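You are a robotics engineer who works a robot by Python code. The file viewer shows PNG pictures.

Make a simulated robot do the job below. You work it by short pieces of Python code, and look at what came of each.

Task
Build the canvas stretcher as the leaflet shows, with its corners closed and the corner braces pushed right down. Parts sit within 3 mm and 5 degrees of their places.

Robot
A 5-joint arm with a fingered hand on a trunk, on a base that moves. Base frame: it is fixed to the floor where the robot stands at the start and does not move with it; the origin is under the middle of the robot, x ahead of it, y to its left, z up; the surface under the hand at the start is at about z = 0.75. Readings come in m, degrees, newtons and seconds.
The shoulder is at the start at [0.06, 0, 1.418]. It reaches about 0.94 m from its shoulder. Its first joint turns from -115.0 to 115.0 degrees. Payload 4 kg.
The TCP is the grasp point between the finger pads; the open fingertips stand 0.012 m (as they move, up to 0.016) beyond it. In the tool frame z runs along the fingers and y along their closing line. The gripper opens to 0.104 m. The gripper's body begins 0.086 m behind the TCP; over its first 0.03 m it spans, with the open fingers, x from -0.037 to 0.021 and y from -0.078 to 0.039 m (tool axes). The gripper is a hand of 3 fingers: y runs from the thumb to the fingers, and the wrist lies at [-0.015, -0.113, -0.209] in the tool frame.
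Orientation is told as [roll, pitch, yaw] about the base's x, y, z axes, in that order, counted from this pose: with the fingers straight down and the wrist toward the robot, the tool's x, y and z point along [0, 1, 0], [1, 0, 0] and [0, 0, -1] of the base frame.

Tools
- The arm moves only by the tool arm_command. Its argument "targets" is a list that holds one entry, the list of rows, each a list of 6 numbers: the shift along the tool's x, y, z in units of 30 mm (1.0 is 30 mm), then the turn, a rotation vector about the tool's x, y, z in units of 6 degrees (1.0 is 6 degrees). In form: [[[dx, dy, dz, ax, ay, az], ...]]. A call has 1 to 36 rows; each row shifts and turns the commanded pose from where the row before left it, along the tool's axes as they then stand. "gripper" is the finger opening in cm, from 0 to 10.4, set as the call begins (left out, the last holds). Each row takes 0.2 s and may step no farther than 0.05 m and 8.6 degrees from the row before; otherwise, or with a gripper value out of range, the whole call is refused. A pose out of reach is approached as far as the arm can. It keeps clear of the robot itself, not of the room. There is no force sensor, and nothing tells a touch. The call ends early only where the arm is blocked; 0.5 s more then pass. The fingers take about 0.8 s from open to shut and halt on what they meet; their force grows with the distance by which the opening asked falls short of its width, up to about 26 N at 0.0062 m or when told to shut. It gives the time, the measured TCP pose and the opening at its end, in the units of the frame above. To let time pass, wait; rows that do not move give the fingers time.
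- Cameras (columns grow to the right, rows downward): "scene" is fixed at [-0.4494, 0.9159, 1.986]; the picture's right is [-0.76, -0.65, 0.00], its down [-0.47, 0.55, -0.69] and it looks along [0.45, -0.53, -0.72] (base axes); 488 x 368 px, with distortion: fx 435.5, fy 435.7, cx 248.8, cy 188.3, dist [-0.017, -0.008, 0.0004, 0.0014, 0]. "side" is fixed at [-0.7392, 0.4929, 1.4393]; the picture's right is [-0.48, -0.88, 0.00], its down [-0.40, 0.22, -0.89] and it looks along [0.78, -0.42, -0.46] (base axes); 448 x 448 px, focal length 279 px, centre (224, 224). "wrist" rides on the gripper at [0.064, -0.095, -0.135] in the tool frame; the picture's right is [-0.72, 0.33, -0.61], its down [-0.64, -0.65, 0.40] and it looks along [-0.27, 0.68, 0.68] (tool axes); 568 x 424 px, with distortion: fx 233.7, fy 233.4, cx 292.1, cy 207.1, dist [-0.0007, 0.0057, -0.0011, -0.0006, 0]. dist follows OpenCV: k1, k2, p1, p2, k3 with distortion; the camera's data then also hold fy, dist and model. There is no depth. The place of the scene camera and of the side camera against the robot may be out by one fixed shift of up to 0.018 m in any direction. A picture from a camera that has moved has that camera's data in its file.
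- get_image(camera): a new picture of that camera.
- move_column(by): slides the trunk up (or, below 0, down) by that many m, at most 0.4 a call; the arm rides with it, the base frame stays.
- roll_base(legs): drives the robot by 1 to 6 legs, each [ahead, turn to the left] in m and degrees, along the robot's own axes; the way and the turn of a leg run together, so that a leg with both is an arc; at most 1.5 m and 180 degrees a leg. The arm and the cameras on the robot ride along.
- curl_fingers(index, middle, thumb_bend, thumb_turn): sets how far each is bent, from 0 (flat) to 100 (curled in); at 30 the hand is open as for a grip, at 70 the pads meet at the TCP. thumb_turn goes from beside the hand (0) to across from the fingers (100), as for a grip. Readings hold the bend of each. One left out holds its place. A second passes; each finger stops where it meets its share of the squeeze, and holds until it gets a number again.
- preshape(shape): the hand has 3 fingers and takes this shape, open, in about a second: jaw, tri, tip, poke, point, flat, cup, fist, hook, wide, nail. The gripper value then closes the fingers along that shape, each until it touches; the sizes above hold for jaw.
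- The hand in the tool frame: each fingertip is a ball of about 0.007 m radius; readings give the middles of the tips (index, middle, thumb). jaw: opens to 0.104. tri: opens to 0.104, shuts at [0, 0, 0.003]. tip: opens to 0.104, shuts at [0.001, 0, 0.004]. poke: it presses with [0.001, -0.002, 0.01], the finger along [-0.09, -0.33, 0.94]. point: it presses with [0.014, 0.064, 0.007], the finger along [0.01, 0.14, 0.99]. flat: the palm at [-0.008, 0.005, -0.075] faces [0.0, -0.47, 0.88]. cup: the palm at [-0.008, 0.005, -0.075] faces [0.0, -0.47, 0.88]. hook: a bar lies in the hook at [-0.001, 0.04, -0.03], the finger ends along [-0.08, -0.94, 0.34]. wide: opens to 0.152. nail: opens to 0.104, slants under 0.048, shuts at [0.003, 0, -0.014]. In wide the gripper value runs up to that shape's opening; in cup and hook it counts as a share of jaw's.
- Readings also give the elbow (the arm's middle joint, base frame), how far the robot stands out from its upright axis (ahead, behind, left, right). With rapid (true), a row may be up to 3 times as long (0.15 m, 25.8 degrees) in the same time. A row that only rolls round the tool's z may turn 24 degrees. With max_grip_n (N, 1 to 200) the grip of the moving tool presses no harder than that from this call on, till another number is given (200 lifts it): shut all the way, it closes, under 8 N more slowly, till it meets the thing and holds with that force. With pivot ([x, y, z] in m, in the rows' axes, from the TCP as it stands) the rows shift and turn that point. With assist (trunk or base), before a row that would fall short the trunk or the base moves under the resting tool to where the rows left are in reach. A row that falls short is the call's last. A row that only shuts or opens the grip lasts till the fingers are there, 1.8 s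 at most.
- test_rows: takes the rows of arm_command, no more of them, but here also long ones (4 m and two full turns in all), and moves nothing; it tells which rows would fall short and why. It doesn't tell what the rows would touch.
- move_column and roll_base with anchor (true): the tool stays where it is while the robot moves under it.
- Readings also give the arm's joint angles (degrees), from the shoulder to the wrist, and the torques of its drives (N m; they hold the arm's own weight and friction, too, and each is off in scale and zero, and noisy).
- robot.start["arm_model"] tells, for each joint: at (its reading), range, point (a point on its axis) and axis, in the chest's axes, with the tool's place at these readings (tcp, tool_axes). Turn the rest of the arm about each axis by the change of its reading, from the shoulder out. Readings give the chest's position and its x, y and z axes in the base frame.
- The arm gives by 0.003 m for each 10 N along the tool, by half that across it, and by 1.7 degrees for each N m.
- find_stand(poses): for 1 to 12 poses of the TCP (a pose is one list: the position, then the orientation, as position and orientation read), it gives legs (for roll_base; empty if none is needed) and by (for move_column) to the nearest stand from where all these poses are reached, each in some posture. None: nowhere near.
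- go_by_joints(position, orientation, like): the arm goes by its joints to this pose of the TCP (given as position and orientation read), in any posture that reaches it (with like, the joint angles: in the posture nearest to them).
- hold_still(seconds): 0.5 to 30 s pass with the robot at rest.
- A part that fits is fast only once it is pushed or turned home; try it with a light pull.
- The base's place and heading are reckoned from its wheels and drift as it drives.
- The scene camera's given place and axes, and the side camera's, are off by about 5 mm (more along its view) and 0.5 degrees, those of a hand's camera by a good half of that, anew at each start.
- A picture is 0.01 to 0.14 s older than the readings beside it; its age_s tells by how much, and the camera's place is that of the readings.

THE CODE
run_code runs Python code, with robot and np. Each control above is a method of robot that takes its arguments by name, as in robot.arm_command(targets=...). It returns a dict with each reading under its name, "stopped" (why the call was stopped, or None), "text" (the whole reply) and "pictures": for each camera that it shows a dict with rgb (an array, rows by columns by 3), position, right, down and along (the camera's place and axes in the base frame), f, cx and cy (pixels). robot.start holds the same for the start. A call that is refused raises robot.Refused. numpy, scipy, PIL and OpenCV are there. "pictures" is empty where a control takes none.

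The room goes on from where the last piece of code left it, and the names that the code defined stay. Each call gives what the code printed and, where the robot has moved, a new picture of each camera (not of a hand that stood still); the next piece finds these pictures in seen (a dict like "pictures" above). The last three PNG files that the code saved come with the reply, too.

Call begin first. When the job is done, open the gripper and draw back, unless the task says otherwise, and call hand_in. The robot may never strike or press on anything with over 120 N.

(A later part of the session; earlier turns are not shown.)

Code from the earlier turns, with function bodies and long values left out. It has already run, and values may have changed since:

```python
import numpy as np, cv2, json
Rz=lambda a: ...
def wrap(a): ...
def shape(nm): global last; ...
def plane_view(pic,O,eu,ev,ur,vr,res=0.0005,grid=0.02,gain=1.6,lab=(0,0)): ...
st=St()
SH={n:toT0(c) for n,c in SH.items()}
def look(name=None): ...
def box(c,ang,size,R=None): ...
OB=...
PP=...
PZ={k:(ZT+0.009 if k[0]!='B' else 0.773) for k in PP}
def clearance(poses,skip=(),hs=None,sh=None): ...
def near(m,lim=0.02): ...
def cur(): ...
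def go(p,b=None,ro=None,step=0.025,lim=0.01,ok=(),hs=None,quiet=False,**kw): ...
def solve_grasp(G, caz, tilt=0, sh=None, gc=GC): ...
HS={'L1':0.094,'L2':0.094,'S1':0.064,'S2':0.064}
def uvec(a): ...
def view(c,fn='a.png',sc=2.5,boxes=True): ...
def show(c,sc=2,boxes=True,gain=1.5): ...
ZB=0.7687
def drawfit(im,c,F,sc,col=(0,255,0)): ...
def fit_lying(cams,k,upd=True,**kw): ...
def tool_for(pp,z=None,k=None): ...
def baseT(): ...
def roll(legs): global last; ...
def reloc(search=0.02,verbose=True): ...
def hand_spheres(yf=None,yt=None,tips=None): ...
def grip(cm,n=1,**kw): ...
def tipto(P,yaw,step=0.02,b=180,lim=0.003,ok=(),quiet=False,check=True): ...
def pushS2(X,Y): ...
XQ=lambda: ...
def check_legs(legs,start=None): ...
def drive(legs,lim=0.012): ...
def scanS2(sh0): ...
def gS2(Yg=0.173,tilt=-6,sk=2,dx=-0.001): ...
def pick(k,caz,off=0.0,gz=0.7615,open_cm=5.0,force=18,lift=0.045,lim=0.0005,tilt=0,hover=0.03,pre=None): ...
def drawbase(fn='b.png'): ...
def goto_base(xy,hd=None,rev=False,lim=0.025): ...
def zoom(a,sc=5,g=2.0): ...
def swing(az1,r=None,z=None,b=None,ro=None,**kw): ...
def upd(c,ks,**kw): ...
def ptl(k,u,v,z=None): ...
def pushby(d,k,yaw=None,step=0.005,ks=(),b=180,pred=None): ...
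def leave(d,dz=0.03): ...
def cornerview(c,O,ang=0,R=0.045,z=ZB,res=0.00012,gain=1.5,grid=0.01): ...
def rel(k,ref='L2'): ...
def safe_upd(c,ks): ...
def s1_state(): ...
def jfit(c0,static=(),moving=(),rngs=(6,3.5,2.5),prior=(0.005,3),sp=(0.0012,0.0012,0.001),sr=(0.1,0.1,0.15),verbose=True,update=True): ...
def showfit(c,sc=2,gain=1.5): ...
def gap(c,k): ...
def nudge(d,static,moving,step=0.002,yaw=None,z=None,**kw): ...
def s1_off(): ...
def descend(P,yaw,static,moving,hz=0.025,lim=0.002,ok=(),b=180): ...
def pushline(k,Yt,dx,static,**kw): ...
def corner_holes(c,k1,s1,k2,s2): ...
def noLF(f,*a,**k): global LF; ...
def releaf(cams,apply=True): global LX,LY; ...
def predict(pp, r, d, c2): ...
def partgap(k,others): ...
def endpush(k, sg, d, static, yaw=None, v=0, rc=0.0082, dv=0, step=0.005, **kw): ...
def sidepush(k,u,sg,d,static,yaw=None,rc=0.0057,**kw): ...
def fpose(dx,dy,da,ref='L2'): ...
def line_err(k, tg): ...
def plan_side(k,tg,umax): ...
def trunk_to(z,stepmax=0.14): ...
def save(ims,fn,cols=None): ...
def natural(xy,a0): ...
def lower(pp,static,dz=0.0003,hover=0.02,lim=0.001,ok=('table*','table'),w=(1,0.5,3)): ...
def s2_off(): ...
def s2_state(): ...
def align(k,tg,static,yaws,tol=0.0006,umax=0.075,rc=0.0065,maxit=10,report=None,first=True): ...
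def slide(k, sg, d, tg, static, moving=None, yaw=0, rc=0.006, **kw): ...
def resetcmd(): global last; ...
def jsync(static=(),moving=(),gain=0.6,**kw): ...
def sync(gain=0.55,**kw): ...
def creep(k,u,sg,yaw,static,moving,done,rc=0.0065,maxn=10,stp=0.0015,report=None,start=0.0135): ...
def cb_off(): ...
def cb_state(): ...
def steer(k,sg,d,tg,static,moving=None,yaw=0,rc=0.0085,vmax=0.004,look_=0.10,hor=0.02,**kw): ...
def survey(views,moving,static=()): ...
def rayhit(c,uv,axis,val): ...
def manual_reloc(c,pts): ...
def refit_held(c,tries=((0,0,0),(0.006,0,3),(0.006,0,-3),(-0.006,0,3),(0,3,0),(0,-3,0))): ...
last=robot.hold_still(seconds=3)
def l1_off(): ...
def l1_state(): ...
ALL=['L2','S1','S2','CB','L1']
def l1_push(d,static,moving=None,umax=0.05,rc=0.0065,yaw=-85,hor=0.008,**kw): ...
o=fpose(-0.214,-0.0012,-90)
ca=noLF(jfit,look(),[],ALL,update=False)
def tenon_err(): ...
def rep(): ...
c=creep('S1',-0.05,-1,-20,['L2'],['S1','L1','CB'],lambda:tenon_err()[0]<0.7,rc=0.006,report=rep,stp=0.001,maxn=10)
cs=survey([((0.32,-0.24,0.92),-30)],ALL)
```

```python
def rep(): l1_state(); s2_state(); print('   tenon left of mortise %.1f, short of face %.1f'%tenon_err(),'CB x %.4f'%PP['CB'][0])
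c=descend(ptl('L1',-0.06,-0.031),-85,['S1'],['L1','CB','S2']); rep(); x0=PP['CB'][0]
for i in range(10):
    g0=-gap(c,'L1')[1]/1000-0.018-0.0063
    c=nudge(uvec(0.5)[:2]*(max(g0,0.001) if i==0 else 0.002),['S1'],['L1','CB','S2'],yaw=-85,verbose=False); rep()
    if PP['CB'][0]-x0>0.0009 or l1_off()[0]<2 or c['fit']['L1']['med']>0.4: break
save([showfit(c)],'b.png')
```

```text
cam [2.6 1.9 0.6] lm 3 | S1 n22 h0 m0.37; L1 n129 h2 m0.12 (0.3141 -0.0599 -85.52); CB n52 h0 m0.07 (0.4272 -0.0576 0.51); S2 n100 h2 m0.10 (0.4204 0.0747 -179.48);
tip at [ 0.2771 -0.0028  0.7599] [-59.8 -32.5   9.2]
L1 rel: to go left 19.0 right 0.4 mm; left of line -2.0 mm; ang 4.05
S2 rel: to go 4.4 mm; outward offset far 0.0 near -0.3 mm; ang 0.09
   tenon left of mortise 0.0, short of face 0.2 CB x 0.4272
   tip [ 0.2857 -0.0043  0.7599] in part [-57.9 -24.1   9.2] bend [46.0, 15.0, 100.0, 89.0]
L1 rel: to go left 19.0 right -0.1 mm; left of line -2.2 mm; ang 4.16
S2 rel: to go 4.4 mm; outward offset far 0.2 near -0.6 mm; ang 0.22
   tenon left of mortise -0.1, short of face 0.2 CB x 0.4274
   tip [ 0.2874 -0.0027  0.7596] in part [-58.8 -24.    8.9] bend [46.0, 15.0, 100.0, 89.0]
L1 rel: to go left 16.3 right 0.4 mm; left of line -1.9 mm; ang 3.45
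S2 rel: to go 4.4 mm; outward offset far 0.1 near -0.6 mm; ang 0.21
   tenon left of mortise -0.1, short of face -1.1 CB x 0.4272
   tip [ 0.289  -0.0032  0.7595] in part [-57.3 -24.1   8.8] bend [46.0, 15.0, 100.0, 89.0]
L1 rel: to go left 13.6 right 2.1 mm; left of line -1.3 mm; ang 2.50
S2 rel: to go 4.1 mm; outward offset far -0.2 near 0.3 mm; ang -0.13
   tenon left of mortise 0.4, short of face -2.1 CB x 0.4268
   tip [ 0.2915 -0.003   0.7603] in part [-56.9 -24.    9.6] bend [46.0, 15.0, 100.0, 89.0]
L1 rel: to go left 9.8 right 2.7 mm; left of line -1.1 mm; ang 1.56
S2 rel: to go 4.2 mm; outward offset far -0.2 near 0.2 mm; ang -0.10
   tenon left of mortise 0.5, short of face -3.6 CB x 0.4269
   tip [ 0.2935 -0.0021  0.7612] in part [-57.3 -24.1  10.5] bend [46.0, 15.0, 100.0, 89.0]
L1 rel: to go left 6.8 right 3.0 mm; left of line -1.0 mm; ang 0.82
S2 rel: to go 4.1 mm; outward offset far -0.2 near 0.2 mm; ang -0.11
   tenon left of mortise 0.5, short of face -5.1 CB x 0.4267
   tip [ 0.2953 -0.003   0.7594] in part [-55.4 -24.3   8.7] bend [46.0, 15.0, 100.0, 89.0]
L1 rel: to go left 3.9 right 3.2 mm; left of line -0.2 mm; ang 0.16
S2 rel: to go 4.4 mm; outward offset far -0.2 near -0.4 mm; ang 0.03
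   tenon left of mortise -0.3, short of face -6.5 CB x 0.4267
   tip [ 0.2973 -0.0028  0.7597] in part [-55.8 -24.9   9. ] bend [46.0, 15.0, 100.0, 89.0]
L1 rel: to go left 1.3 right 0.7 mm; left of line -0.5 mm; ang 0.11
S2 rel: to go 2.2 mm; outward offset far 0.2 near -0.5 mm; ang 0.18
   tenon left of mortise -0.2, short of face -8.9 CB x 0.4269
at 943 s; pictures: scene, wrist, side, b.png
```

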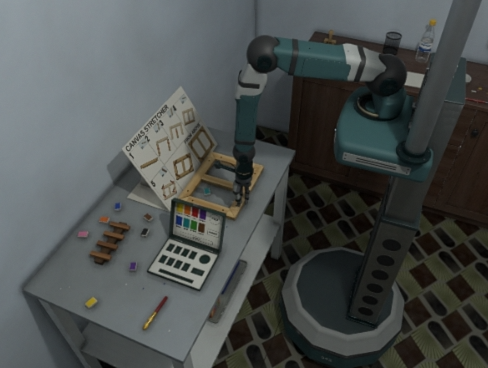

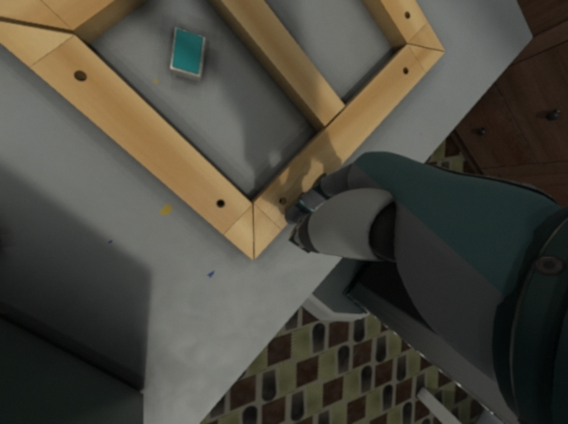

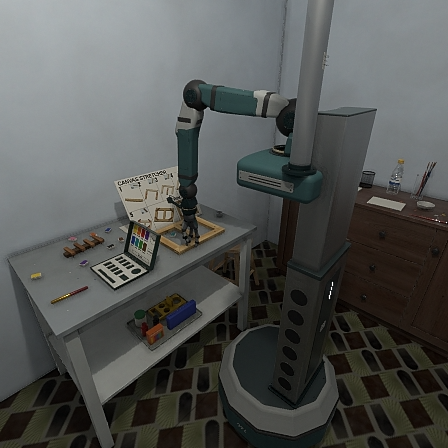

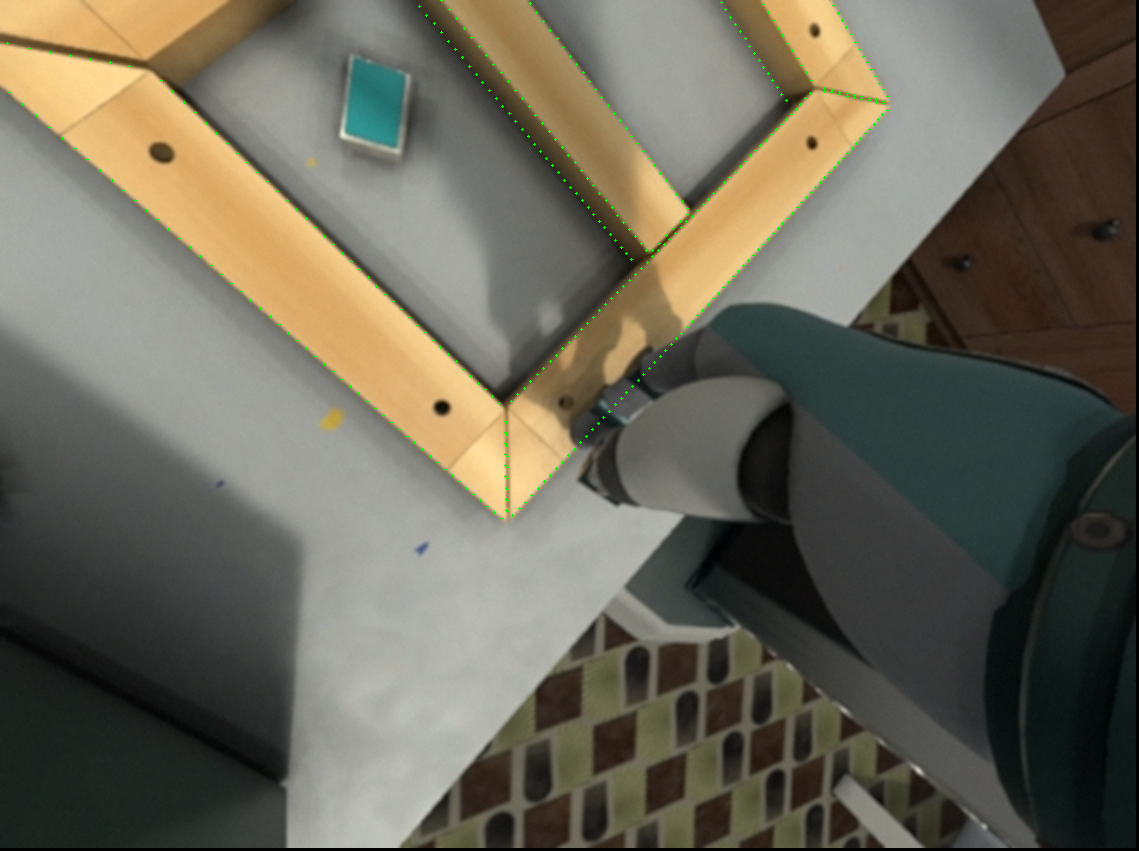

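```python
ims=[]
for i in range(3):
    c=nudge(uvec(0.5)[:2]*0.0012,['S1'],['L1','CB','S2'],yaw=-85,verbose=False); rep(); ims.append(cornerview(c,(0.505,0.06),R=0.03,res=0.00013))
    if s2_off()[0]<-0.2: break
leave((-0.006,0),0.03)
CORN={'FL':('L2',1,'S2',-1),'FR':('L2',-1,'S1',1),'NL':('L1',-1,'S2',1),'NR':('L1',1,'S1',-1)}
def cpos(n):
    k1,s1,k2,s2=CORN[n]; a=ptl(k1,s1*HS[k1],0,ZB); b=ptl(k2,s2*HS[k2],0,ZB); return (a+b)/2,np.degrees(np.arctan2(*(a-b)[1::-1])),a,b
def corner_check(names=('NL','FL','FR','NR'),z=0.80):
    ims=[]
    for n in names:
        m=cpos(n)[0]; P=m+[-0.065,-0.035,0]; P[2]=z
        tipto(P,-60,0.03,quiet=True); c=jsync([],ALL,verbose=False); corner_holes(c,*CORN[n]); ims.append(cornerview(c,m[:2]+0.008*np.sign(m[:2]-[0.425,-0.057]),R=0.042,res=0.00017))
    return ims
ims2=corner_check()
cs=survey([((0.28,-0.14,0.90),-60)],ALL); l1_state()
save(ims,'a.png'); save(ims2,'b.png')
```

```text
tip [ 0.2989 -0.0035  0.7599] in part [-55.6 -23.9   9.2] bend [46.0, 15.0, 100.0, 89.0]
L1 rel: to go left 1.0 right -0.4 mm; left of line -1.0 mm; ang 0.30
S2 rel: to go 1.7 mm; outward offset far 0.3 near -0.8 mm; ang 0.29
   tenon left of mortise -0.3, short of face -9.4 CB x 0.4271
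   tip [ 0.2993 -0.0029  0.7596] in part [-56.  -24.4   8.9] bend [46.0, 15.0, 100.0, 89.0]
L1 rel: to go left -0.1 right -0.9 mm; left of line -0.9 mm; ang 0.17
S2 rel: to go 0.7 mm; outward offset far 0.3 near -0.6 mm; ang 0.26
   tenon left of mortise -0.3, short of face -9.9 CB x 0.4274
   tip [ 0.3001 -0.0024  0.7603] in part [-56.1 -24.8   9.6] bend [46.0, 15.0, 100.0, 89.0]
L1 rel: to go left -1.7 right -1.1 mm; left of line -0.5 mm; ang -0.13
S2 rel: to go -0.8 mm; outward offset far 0.1 near -0.3 mm; ang 0.12
   tenon left of mortise -0.4, short of face -10.3 CB x 0.4279
L1 S2 holes [0.3245 0.0342] [0.3618 0.0739] d [-37.58 -39.41] dist 54.46
L2 S2 holes [0.5261 0.0377] [0.4879 0.0758] d [ 37.79 -38.43] dist 53.89
L2 S1 holes [ 0.528  -0.1501] [ 0.4901 -0.1883] d [38.34 37.78] dist 53.82
L1 S1 holes [ 0.3235 -0.1553] [ 0.3617 -0.1928] d [-37.75  37.92] dist 53.51
cam [ 2.1  2.8 -0.4] lm 3 | L2 n122 h2 m0.12 (0.5286 -0.0565 90.70); S1 n112 h2 m0.08 (0.4279 -0.1900 1.03); S2 n118 h2 m0.10 (0.4255 0.0747 -179.37); CB n94 h0 m0.15 (0.4261 -0.0580 0.87); L1 n149 h2 m0.17 (0.3252 -0.0594 -89.55);
S1 rel: to go 0.3 mm; outward offset far -0.4 near 0.8 mm; ang 0.33
S2 rel: to go -0.6 mm; outward offset far 0.4 near 0.6 mm; ang -0.07
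CB rel: to go 0.4 mm; left of line far 0.1 near -0.5 mm; ang 0.17
L1 rel: to go left -1.2 right -0.1 mm; left of line -0.4 mm; ang -0.24
at 954 s; pictures: scene, wrist, side, a.png, b.png
```

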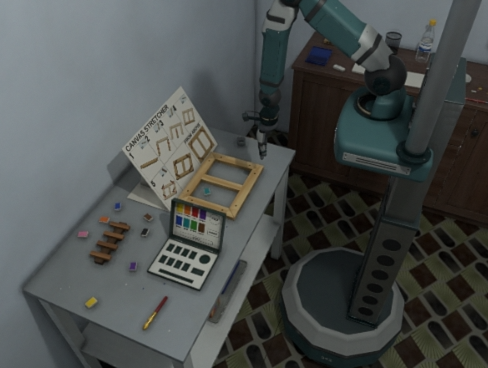

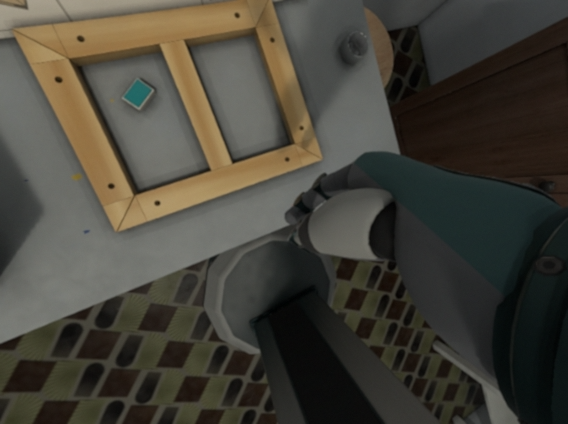

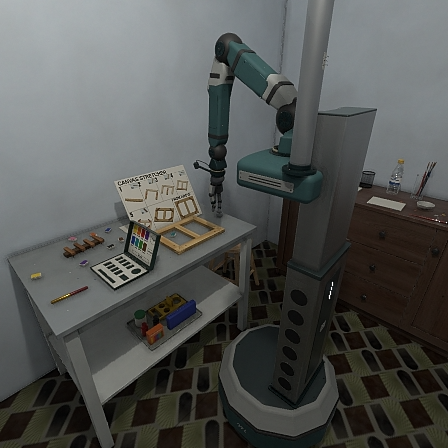

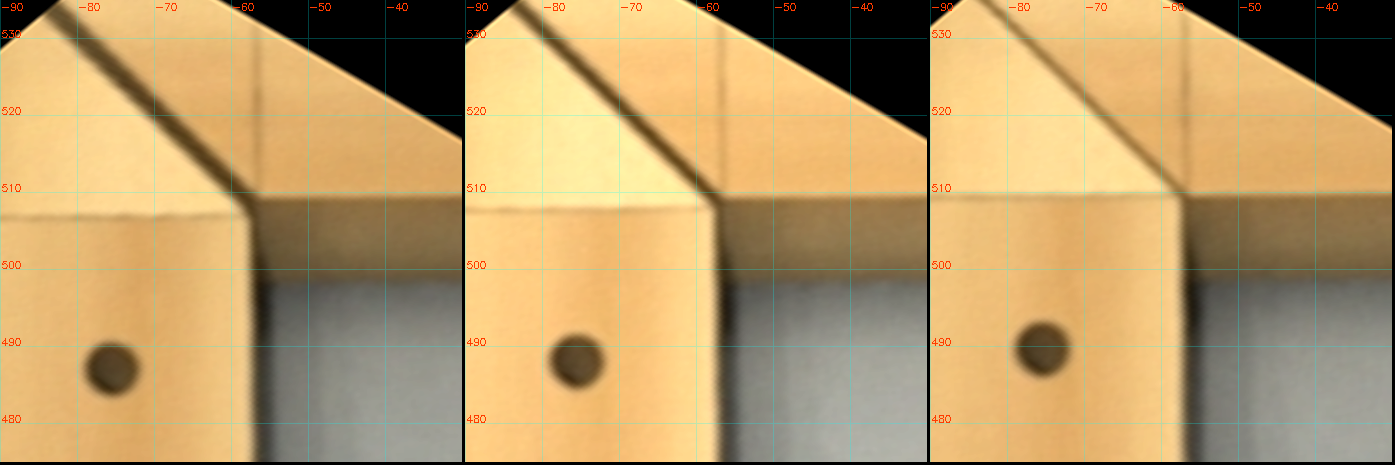

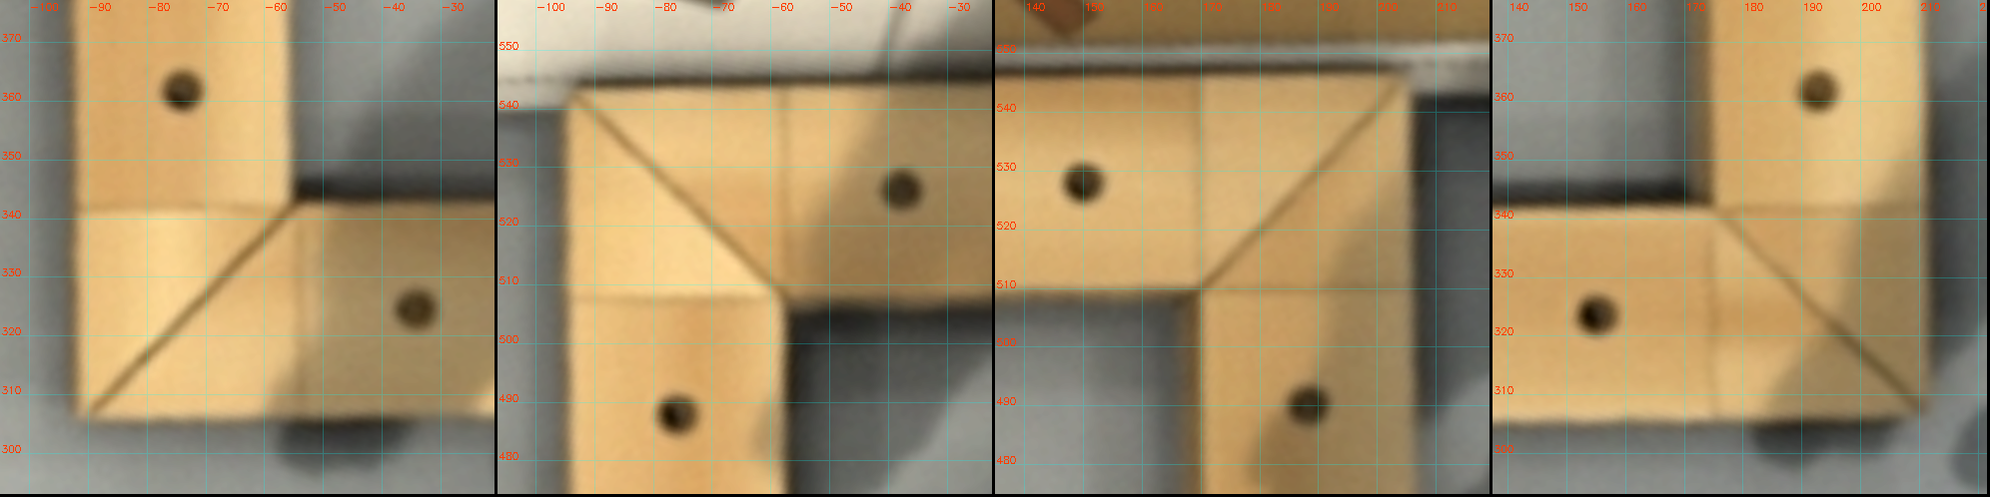

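```python
def nl_gap():
    a=ptl('L1',-0.094,0); b=ptl('S2',0.064,0); return (Rz(PP['L2'][2]-90).T@(b-a))[1]*1000-38
def rep(): s2_state(); print('   NL side gap %.2f'%nl_gap(),np.round(PP['L1'],4))
c=creep('S2',0.025,-1,-70,[],['S2','L1','CB','L2'],lambda:nl_gap()<0.15,rc=0.0105,report=rep,stp=0.0008,maxn=6)
ims2=corner_check(); cs=survey([((0.28,-0.14,0.90),-60)],ALL); l1_state(); save(ims2,'b.png')
```

```text
cam [2.6 0.5 0.4] lm 2 | S2 n60 h1 m0.06 (0.4257 0.0744 -179.34); L1 n61 h1 m0.08 (0.3259 -0.0595 -89.67); CB n86 h0 m0.10 (0.4261 -0.0580 0.81); L2 n64 h1 m0.11 (0.5289 -0.0570 90.69);
tip at [0.4003 0.1066 0.7594] [ 25.  -32.5   8.7]
   tip [0.4014 0.1024 0.7605] in part [ 24.  -28.2   9.8] bend [46.0, 15.0, 100.0, 89.0]
S2 rel: to go -0.5 mm; outward offset far 0.4 near 0.2 mm; ang 0.05
   NL side gap 0.37 [  0.3253  -0.0589 -89.6788]
   tip [0.401  0.1015 0.7602] in part [ 24.3 -28.2   9.5] bend [46.0, 15.0, 100.0, 89.0]
S2 rel: to go -0.5 mm; outward offset far 0.1 near -0.4 mm; ang 0.15
   NL side gap 0.24 [  0.3254  -0.0599 -89.673 ]
   tip [0.4006 0.1003 0.7608] in part [ 24.5 -27.3  10.1] bend [46.0, 15.0, 100.0, 89.0]
S2 rel: to go -0.5 mm; outward offset far -0.0 near -0.9 mm; ang 0.26
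   NL side gap -0.54 [  0.3253  -0.0596 -89.4389]
L1 S2 holes [0.324  0.0341] [0.3617 0.0723] d [-38.15 -37.8 ] dist 53.70
L2 S2 holes [0.5261 0.0377] [0.4879 0.0749] d [ 37.8  -37.62] dist 53.33
L2 S1 holes [ 0.5281 -0.15  ] [ 0.4899 -0.1884] d [38.62 37.95] dist 54.15
L1 S1 holes [ 0.3229 -0.1559] [ 0.361  -0.1934] d [-37.63  37.88] dist 53.39
cam [ 0.7  1.8 -0.4] lm 3 | L2 n126 h2 m0.12 (0.5286 -0.0569 90.61); S1 n113 h2 m0.08 (0.4277 -0.1901 0.99); S2 n118 h2 m0.10 (0.4256 0.0733 -179.11); CB n94 h0 m0.16 (0.4259 -0.0582 0.79); L1 n149 h2 m0.18 (0.3250 -0.0597 -89.45);
S1 rel: to go 0.3 mm; outward offset far -0.5 near 0.9 mm; ang 0.38
S2 rel: to go -0.4 mm; outward offset far -0.2 near -1.3 mm; ang 0.28
CB rel: to go 0.7 mm; left of line far 0.1 near -0.5 mm; ang 0.18
L1 rel: to go left -0.5 right -0.3 mm; left of line -0.7 mm; ang -0.05
at 972 s; pictures: scene, wrist, side, b.png
```

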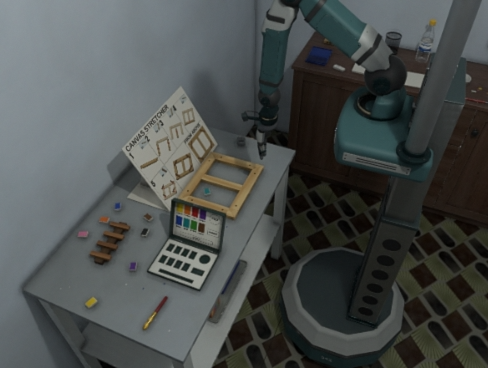

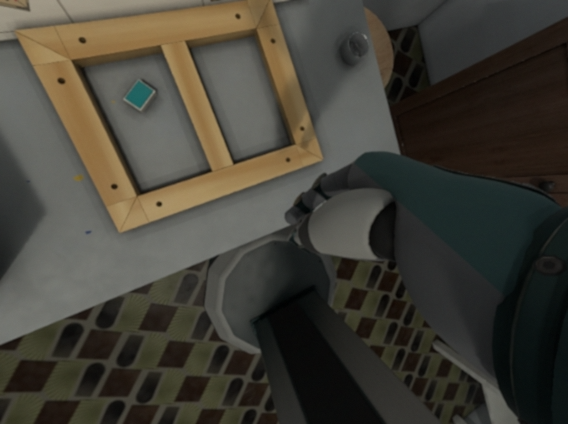

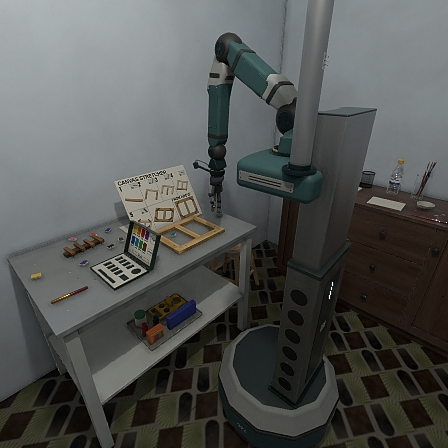

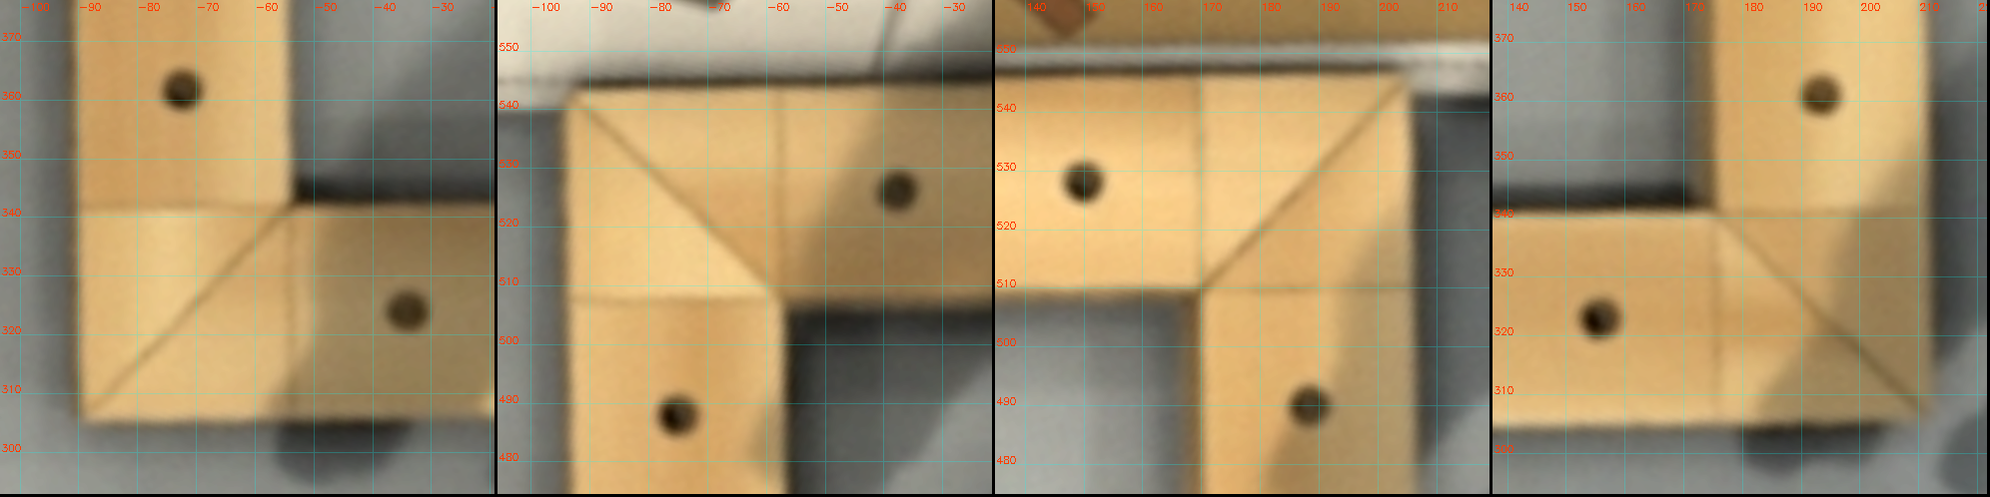

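```python
tipto((0.40,-0.06,0.90),0,0.03,b=165,quiet=True); ca=noLF(jfit,look(),ALL,[]); tipto((0.42,-0.12,0.88),-10,0.03,b=170,quiet=True); cb=noLF(jfit,look(),ALL,[])
releaf([ca,cb]); print('total leaflet shift',np.round(st.leaf[:2]*1000,1),np.degrees(st.leaf[2]))
print(PZ)
ims=[]
for c in(SH['br0'],SH['br1']):
    print(np.round(c['position'],3))
    O=np.array([0.651,0.4255,0.7507])+0.008*uvec(96.4)
    ims.append(plane_view(c,O,-uvec(6.4),(0,0,1),(-0.05,0.05),(-0.02,0.05),0.00011,0.005,3.0))
save(ims,'b.png')
save([zoom(SH['br1']['rgb'][180:310,140:290],6,2.8),zoom(SH['br0']['rgb'][140:260,170:310],6,2.8)],'c.png')
```

```text
cam [1.6 1.7 0.6] lm 4 | L2 n86 h1 m0.16; S1 n34 h1 m0.06; S2 n118 h2 m0.20; CB n70 h0 m0.22; L1 n148 h2 m0.22;
cam [ 1.7  1.4 -0.7] lm 3 | L2 n129 h2 m0.15; S1 n22 h0 m0.08; S2 n118 h2 m0.13; CB n94 h0 m0.17; L1 n149 h2 m0.19;
leaflet moved mm [ 2.38 -0.8 ] deg -0.03 n 45 med px 0.18
total leaflet shift [ 6.2 -2.2] 0.6184159874903582
{'L2': 0.7597, 'L1': 0.7597, 'S1': 0.7597, 'S2': 0.7597, 'CB': 0.7597, 'B0': 0.773, 'B1': 0.773, 'B2': 0.773, 'B3': 0.773}
[0.66  0.539 1.005]
[0.666 0.537 0.951]
at 976 s; pictures: scene, wrist, side, b.png, c.png
```

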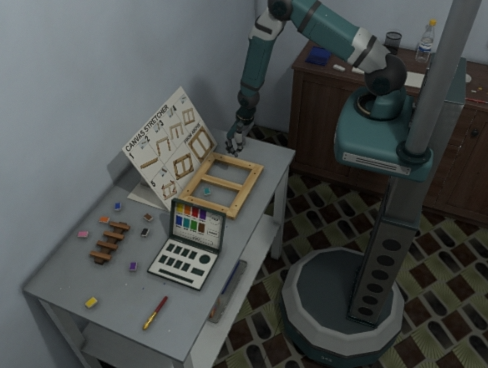

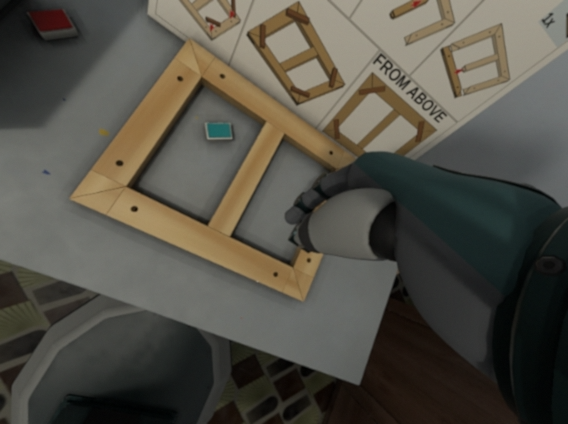

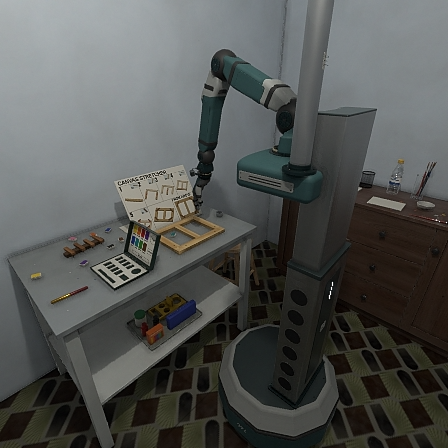

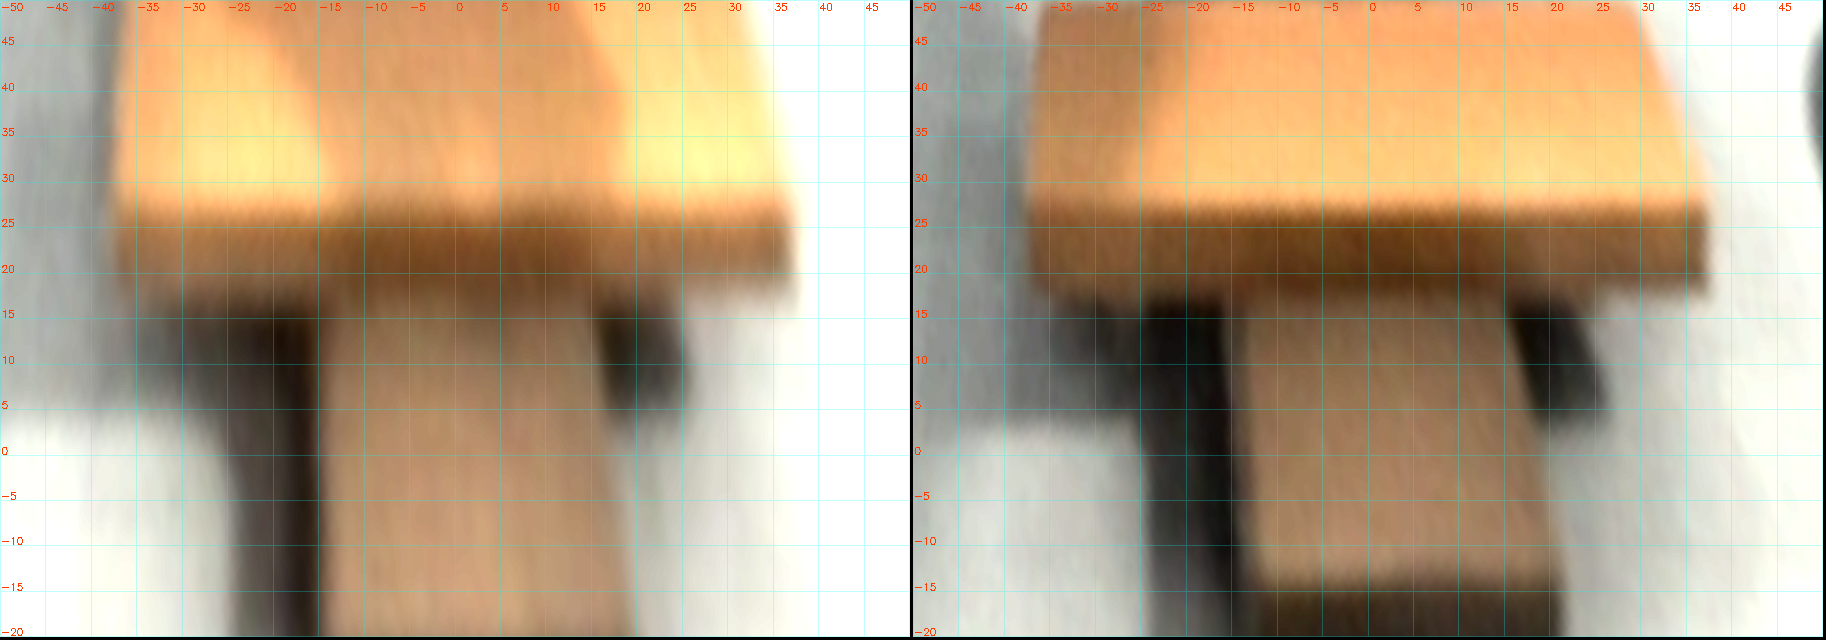

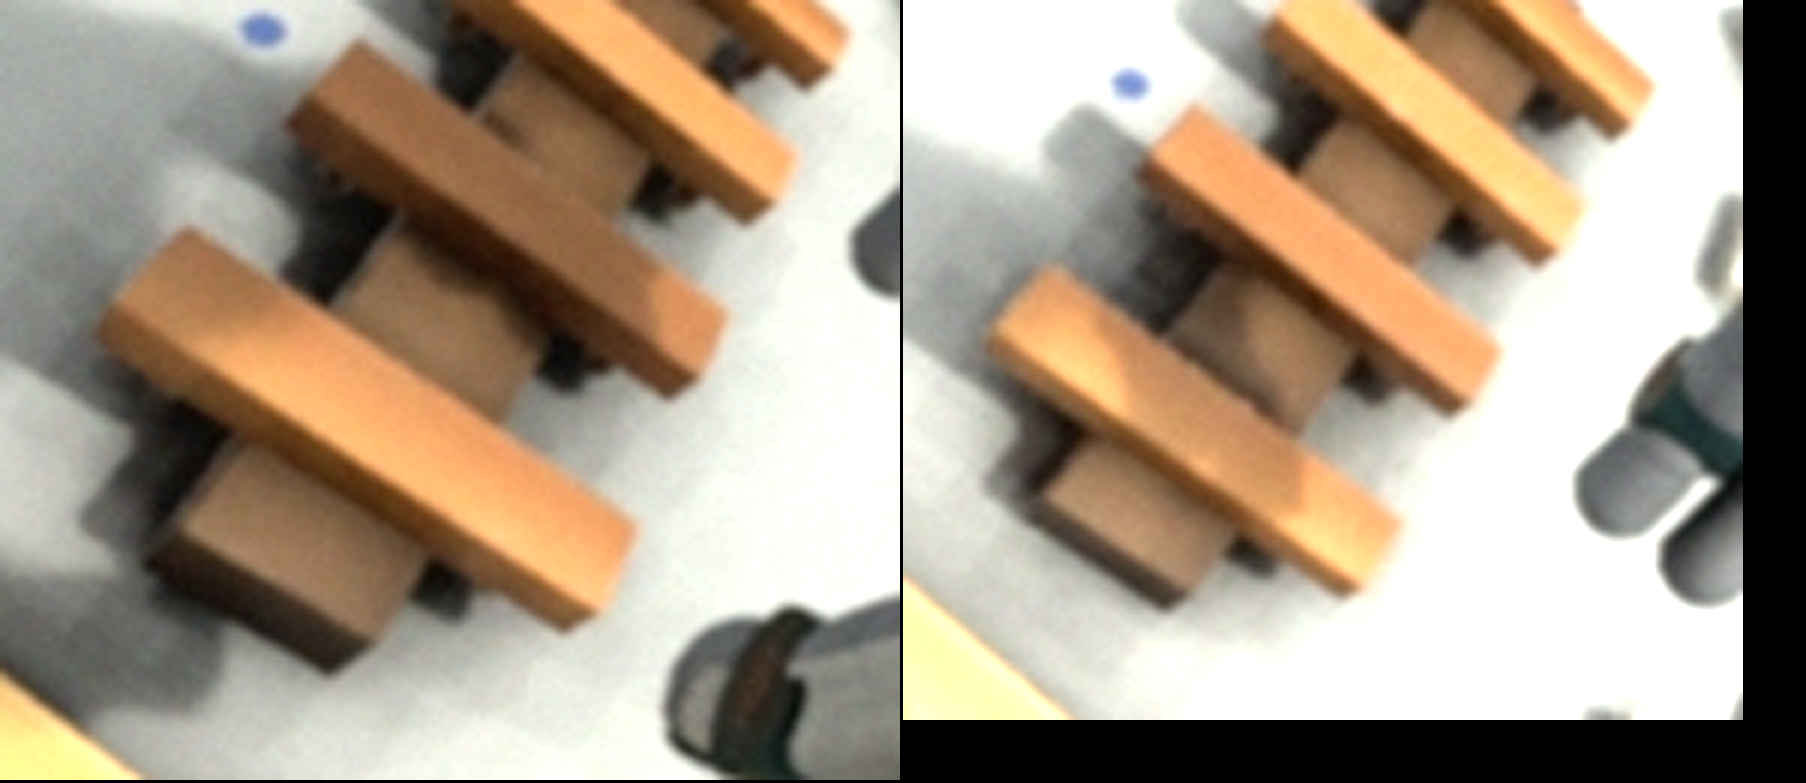

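```python
for k in('B0','B1','B2','B3'): PZ[k]=0.7732
OB['rest']=box([0.659,0.358,0.7594],96.4,(0.176,0.03,0.0175))
print(np.round(OB['lid'][0],3),np.round(OB['lid'][1],2),OB['lid'][2])
def nominal_hold(psi,tilt=0):
    G=np.array([0,0,0.776]); sh=np.array([-0.55*np.cos(np.radians(-psi)),-0.55*np.sin(np.radians(-psi)),1.25]); g=solve_grasp(G,0,tilt,sh)
    return ('B0',g['R'].T@(np.array([0,0,0.7732])-g['p']),g['R'].T@Rz(90)),g
hs=hand_spheres(0.015,0.015)
for psi in(-12,-6,0,6,12):
    st.held,g=nominal_hold(psi); print('psi %.1f lean %.1f'%(g['psi'],g['lean']))
    for n in('NL','FR','FL','NR'):
        m,a,h1,h2=cpos(n); ca=a if abs(wrap(a-90))<90 else wrap(a+180)
        p,R,W,az,b=tool_for((m[0],m[1],ca),ZB+0.005); sh=np.r_[W[:2]-0.45*uvec(az)[:2],1.25]
        cl=clearance([(p+[0,0,dz],R) for dz in(0.0,0.015,0.03)],skip=ALL+['table'],hs=hs,sh=sh)
        print('  ',n,np.round(m[:2],3),'axis %.1f az %.1f'%(ca,az),'W',np.round(W,3),near(cl,0.03))
st.held=None
```

```text
[0.387 0.222 0.828] [[ 1.   -0.03  0.01]
 [ 0.03  0.9  -0.44]
 [ 0.    0.44  0.9 ]] [0.0985 0.011  0.074 ]
psi -9.7 lean 7.4
   NL [0.343 0.053] axis 45.3 az -34.9 W [0.233 0.103 0.986] {'lid': (0.0225, 'cam')}
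   FR [ 0.511 -0.17 ] axis 45.2 az -35.0 W [ 0.401 -0.12   0.986] {'leaf*': (0.0112, 'held'), 'plate*': (0.0153, 'held'), 'leaf': (0.0212, 'idip'), 'plate': (0.0252, 'itip')}
   FL [0.509 0.056] axis 135.6 az 55.3 W [ 0.459 -0.054  0.986] {'leaf*': (0.0119, 'held'), 'plate*': (0.0152, 'held'), 'leaf': (0.0175, 'mdip'), 'plate': (0.022, 'mtip')}
   NR [ 0.345 -0.172] axis 135.2 az 55.0 W [ 0.294 -0.282  0.986] {}
psi -4.2 lean 3.2
   NL [0.343 0.053] axis 45.3 az -40.5 W [0.244 0.115 0.988] {'lid': (0.0155, 'cam')}
   FR [ 0.511 -0.17 ] axis 45.2 az -40.6 W [ 0.412 -0.108  0.988] {'leaf*': (0.0112, 'held'), 'plate*': (0.0153, 'held'), 'leaf': (0.0205, 'idip'), 'plate': (0.0248, 'itip')}
   FL [0.509 0.056] axis 135.6 az 49.8 W [ 0.448 -0.043  0.988] {'leaf*': (0.0119, 'held'), 'plate*': (0.0152, 'held'), 'leaf': (0.0183, 'mdip'), 'plate': (0.0225, 'mtip')}
   NR [ 0.345 -0.172] axis 135.2 az 49.4 W [ 0.283 -0.271  0.988] {}
psi 1.4 lean -1.0
   NL [0.343 0.053] axis 45.3 az -46.0 W [0.255 0.126 0.99 ] {'lid': (0.0081, 'cam')}
   FR [ 0.511 -0.17 ] axis 45.2 az -46.1 W [ 0.423 -0.097  0.99 ] {'leaf*': (0.0112, 'held'), 'plate*': (0.0153, 'held'), 'leaf': (0.0197, 'idip'), 'plate': (0.0244, 'itip')}
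   FL [0.509 0.056] axis 135.6 az 44.2 W [ 0.437 -0.033  0.99 ] {'leaf*': (0.0119, 'held'), 'plate*': (0.0152, 'held'), 'leaf': (0.0192, 'mdip'), 'plate': (0.023, 'mtip')}
   NR [ 0.345 -0.172] axis 135.2 az 43.9 W [ 0.272 -0.26   0.99 ] {}
psi 6.9 lean -5.2
   NL [0.343 0.053] axis 45.3 az -51.5 W [0.266 0.137 0.99 ] {'lid': (0.0, 'cam')}
   FR [ 0.511 -0.17 ] axis 45.2 az -51.6 W [ 0.434 -0.086  0.99 ] {'leaf*': (0.0112, 'held'), 'plate*': (0.0153, 'held'), 'leaf': (0.019, 'idip'), 'plate': (0.0241, 'itip')}
   FL [0.509 0.056] axis 135.6 az 38.7 W [ 0.425 -0.022  0.99 ] {'leaf*': (0.0119, 'held'), 'plate*': (0.0152, 'held'), 'leaf': (0.02, 'mdip'), 'plate': (0.0235, 'mtip')}
   NR [ 0.345 -0.172] axis 135.2 az 38.4 W [ 0.261 -0.249  0.99 ] {}
psi 12.4 lean -9.5
   NL [0.343 0.053] axis 45.3 az -57.0 W [0.277 0.148 0.989] {'lid': (-0.0088, 'cam')}
   FR [ 0.511 -0.17 ] axis 45.2 az -57.1 W [ 0.445 -0.075  0.989] {'leaf*': (0.0112, 'held'), 'plate*': (0.0153, 'held'), 'leaf': (0.0182, 'idip'), 'plate': (0.0238, 'itip')}
   FL [0.509 0.056] axis 135.6 az 33.2 W [ 0.414 -0.01   0.989] {'leaf*': (0.0119, 'held'), 'plate*': (0.0152, 'held'), 'leaf': (0.0209, 'mdip'), 'plate': (0.0241, 'mtip')}
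   NR [ 0.345 -0.172] axis 135.2 az 32.9 W [ 0.25  -0.238  0.989] {}
at 976 s; pictures: none, as the robot has not moved
```

```python
def carry_pose(z=1.02):
    p,b,ro=cur()
    if p[2]<z-0.01: go([p[0],p[1],min(z,p[2]+0.06)],b,ro,quiet=True,lim=0.003)
    p,b,ro=cur(); go([p[0],p[1],max(p[2],z-0.05)],b,ro,quiet=True)
    swing(baseT()[1],0.45,z,145,0,quiet=True)
def to_D(X=0.495):
    goto_base((-0.19,1.0),0,False); resetcmd(); swing(-85,0.47,1.02,150,0,quiet=True)
    goto_base((0.33,1.0),0,False); c=reloc(0.045); resetcmd()
    if c['n']<8: view(c); raise RuntimeError('reloc')
    b,h=baseT(); print(b,h)
    if abs(h)>3: roll([(0,-h)])
    lg=[(X-baseT()[0][0],0)]; print(check_legs(lg)); roll(lg); c=reloc(0.012); resetcmd(); print(baseT()); return c
tipto((0.36,-0.10,0.93),0,0.03,b=155,quiet=True); shape('jaw'); st.tips=None; grip(2.6)
carry_pose(); trunk_to(1.23); resetcmd()
goto_base((-0.19,baseT()[0][1]),None,True)
c=to_D(); view(c,'a.png',2)
```

```text
chest z 1.229 None
reset None [-0.1  0.9 -0.2] [ 0.1  0.  -0. ]
plan [[0.0, -2.894], [-0.049, 0.0]] ({}, array([-0.19 , -0.115]), np.float64(0.0))
base [-0.141 -0.115] 0.1
base [-0.189 -0.115] 0.2
plan [[0.0, 89.849], [1.115, 0.0], [0.0, -90.048]] ({}, array([-0.19,  1.  ]), np.float64(-0.0))
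base [-0.19  -0.114] 94.0
base [-0.19  -0.114] 90.1
base [-0.217  0.965] 91.9
base [-0.215  0.964] -3.2
reset None [-0.3 -0.1  0. ] [0. 0. 0.]
plan [[0.0, 6.917], [0.546, 0.0], [0.0, -3.787]] ({}, array([0.33, 1.  ]), np.float64(0.0))
base [-0.215  0.964] 4.0
base [0.335 1.008] 5.1
base [0.335 1.008] -0.1
reloc [32.5 11.9  0.4] [ 0.01 -0.02  0.79] 9 0.11
reloc [0.3 0.  0.3] [-0.05  0.03  0.06] 14 0.12
reset None [0. 0. 0.] [-0.1  -0.01 -0.  ]
[0.3604 1.0181] 0.8348164023139635
({'base-wall': 0.046}, array([0.495, 1.02 ]), np.float64(0.8))
base [0.496 1.02 ] 0.7
reloc [-1.4 -0.  -0. ] [ 0.01  0.02 -0.1 ] 8 0.11
reloc [-0.   0.1  0.1] [ 0.02  0.01 -0.02] 8 0.07
reset None [-0.1  0.   0. ] [0. 0. 0.]
(array([0.4961, 1.0199]), np.float64(0.5553293933190275))
at 1023 s; pictures: scene, wrist, side, a.png
```

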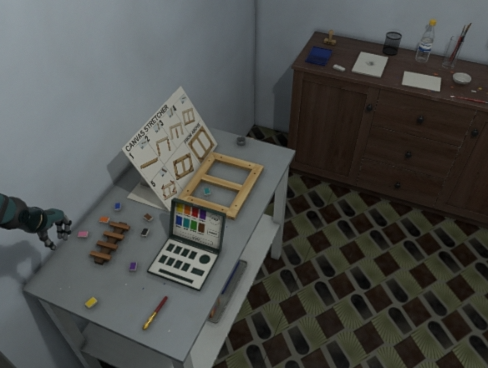

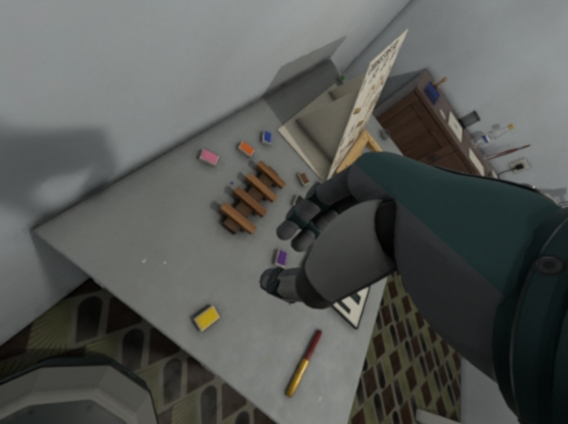

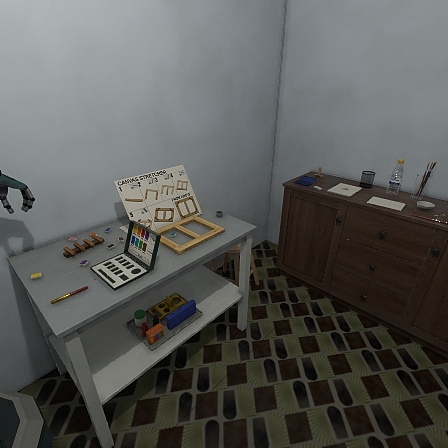

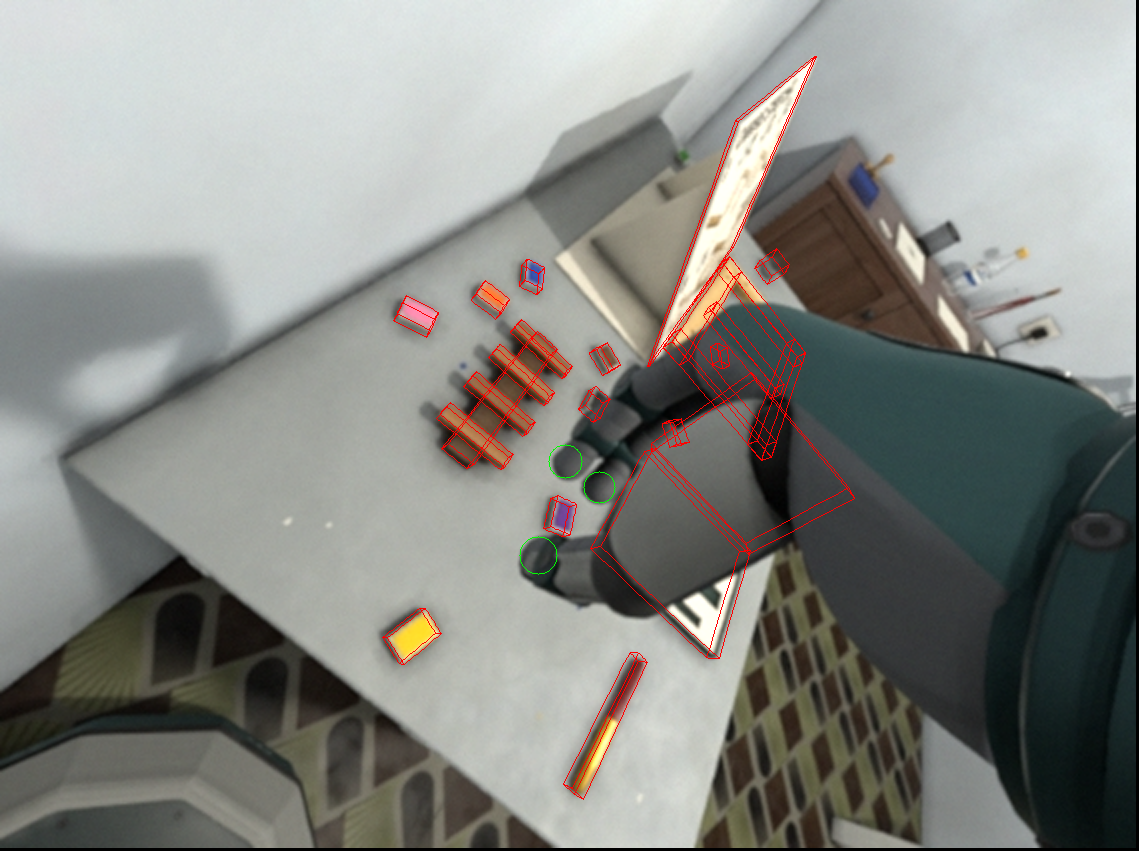

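```python
go([0.58,0.49,0.88],125,0,quiet=True); go([0.58,0.48,0.835],102,0); cl=jsync(); SH['brlow']=cl; print(np.round(cl['position'],3))
go([0.58,0.49,0.88],125,0,quiet=True); go([0.60,0.41,0.83],150,0); c1=jsync()
go([0.61,0.36,0.83],160,0); c2=jsync()
BR=['B0','B1','B2','B3']
for k in BR:
    for cc in(c1,c2,[SH['br0'],SH['br1'],c1,c2]): F=fit_lying(cc,k,isinstance(cc,list),rngs=(4,2.5,2))
O=ptl('B0',0,0,0.7507)
save([plane_view(cl,O,-uvec(PP['B0'][2]),(0,0,1),(-0.05,0.05),(-0.005,0.04),0.00008,0.005,3.0)],'b.png')
im=show(c1,4,False)
for k in BR: drawfit(im,c1,dict(k=k,ctr=ptl(k,0,0,PZ[k]),M=Rz(PP[k][2])),4)
save([im[500:1500,300:1400]],'c.png')
```

```text
at [0.58  0.48  0.835] b 102.0 ro 0.0 err mm [-1.1  1.3 -0.3] deg [-0.2 -0.1 -0.2] w 0.0248 {}
cam [ 0.6 -0.6  0.4] lm 4 |
[0.641 0.641 0.875]
at [0.6  0.41 0.83] b 150.0 ro 0.0 err mm [ 0.6 -0.2 -0.2] deg [ 0.1  0.  -0.1] w 0.0248 {}
cam [ 0.9 -0.3 -0.3] lm 7 |
at [0.61 0.36 0.83] b 160.0 ro 0.0 err mm [-0.9  0.9 -0.3] deg [ 0.1  0.  -0.1] w 0.0248 {}
cam [1.6 0.8 0.3] lm 5 |
B0 [0.6509 0.4255 0.7732] ang 6.47 tilt [0. 0.] n 48 0 med 0.25 sd [0.14 0.08 0.01 0.   0.   0.23]
B0 [0.6508 0.4254 0.7732] ang 6.53 tilt [ 0. -0.] n 48 0 med 0.26 sd [0.12 0.07 0.01 0.   0.   0.18]
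B0 [0.6509 0.4256 0.7732] ang 6.38 tilt [0. 0.] n 192 0 med 0.22 sd [0.08 0.04 0.01 0.   0.   0.11]
B1 [0.656  0.3808 0.7732] ang 6.01 tilt [0. 0.] n 47 0 med 0.24 sd [0.18 0.1  0.01 0.   0.   0.29]
B1 [0.6559 0.381  0.7732] ang 6.62 tilt [ 0. -0.] n 48 0 med 0.35 sd [0.14 0.1  0.01 0.   0.   0.27]
B1 [0.656  0.381  0.7732] ang 6.34 tilt [0. 0.] n 190 0 med 0.27 sd [0.09 0.06 0.01 0.   0.   0.16]
B2 [0.6611 0.3363 0.7732] ang 6.36 tilt [ 0. -0.] n 48 0 med 0.09 sd [0.19 0.12 0.01 0.   0.   0.31]
B2 [0.661  0.3361 0.7732] ang 6.14 tilt [0. 0.] n 46 0 med 0.12 sd [0.16 0.09 0.01 0.   0.   0.25]
B2 [0.6611 0.3363 0.7732] ang 6.20 tilt [ 0. -0.] n 190 0 med 0.16 sd [0.09 0.06 0.01 0.   0.   0.16]
B3 [0.6661 0.2917 0.7732] ang 6.39 tilt [ 0. -0.] n 48 0 med 0.27 sd [0.22 0.16 0.01 0.   0.   0.38]
B3 [0.6659 0.2915 0.7732] ang 6.65 tilt [0. 0.] n 48 0 med 0.21 sd [0.2  0.11 0.01 0.   0.   0.29]
B3 [0.6661 0.2917 0.7732] ang 6.48 tilt [0. 0.] n 192 0 med 0.24 sd [0.12 0.08 0.01 0.   0.   0.2 ]
at 1031 s; pictures: scene, wrist, side, b.png, c.png
```

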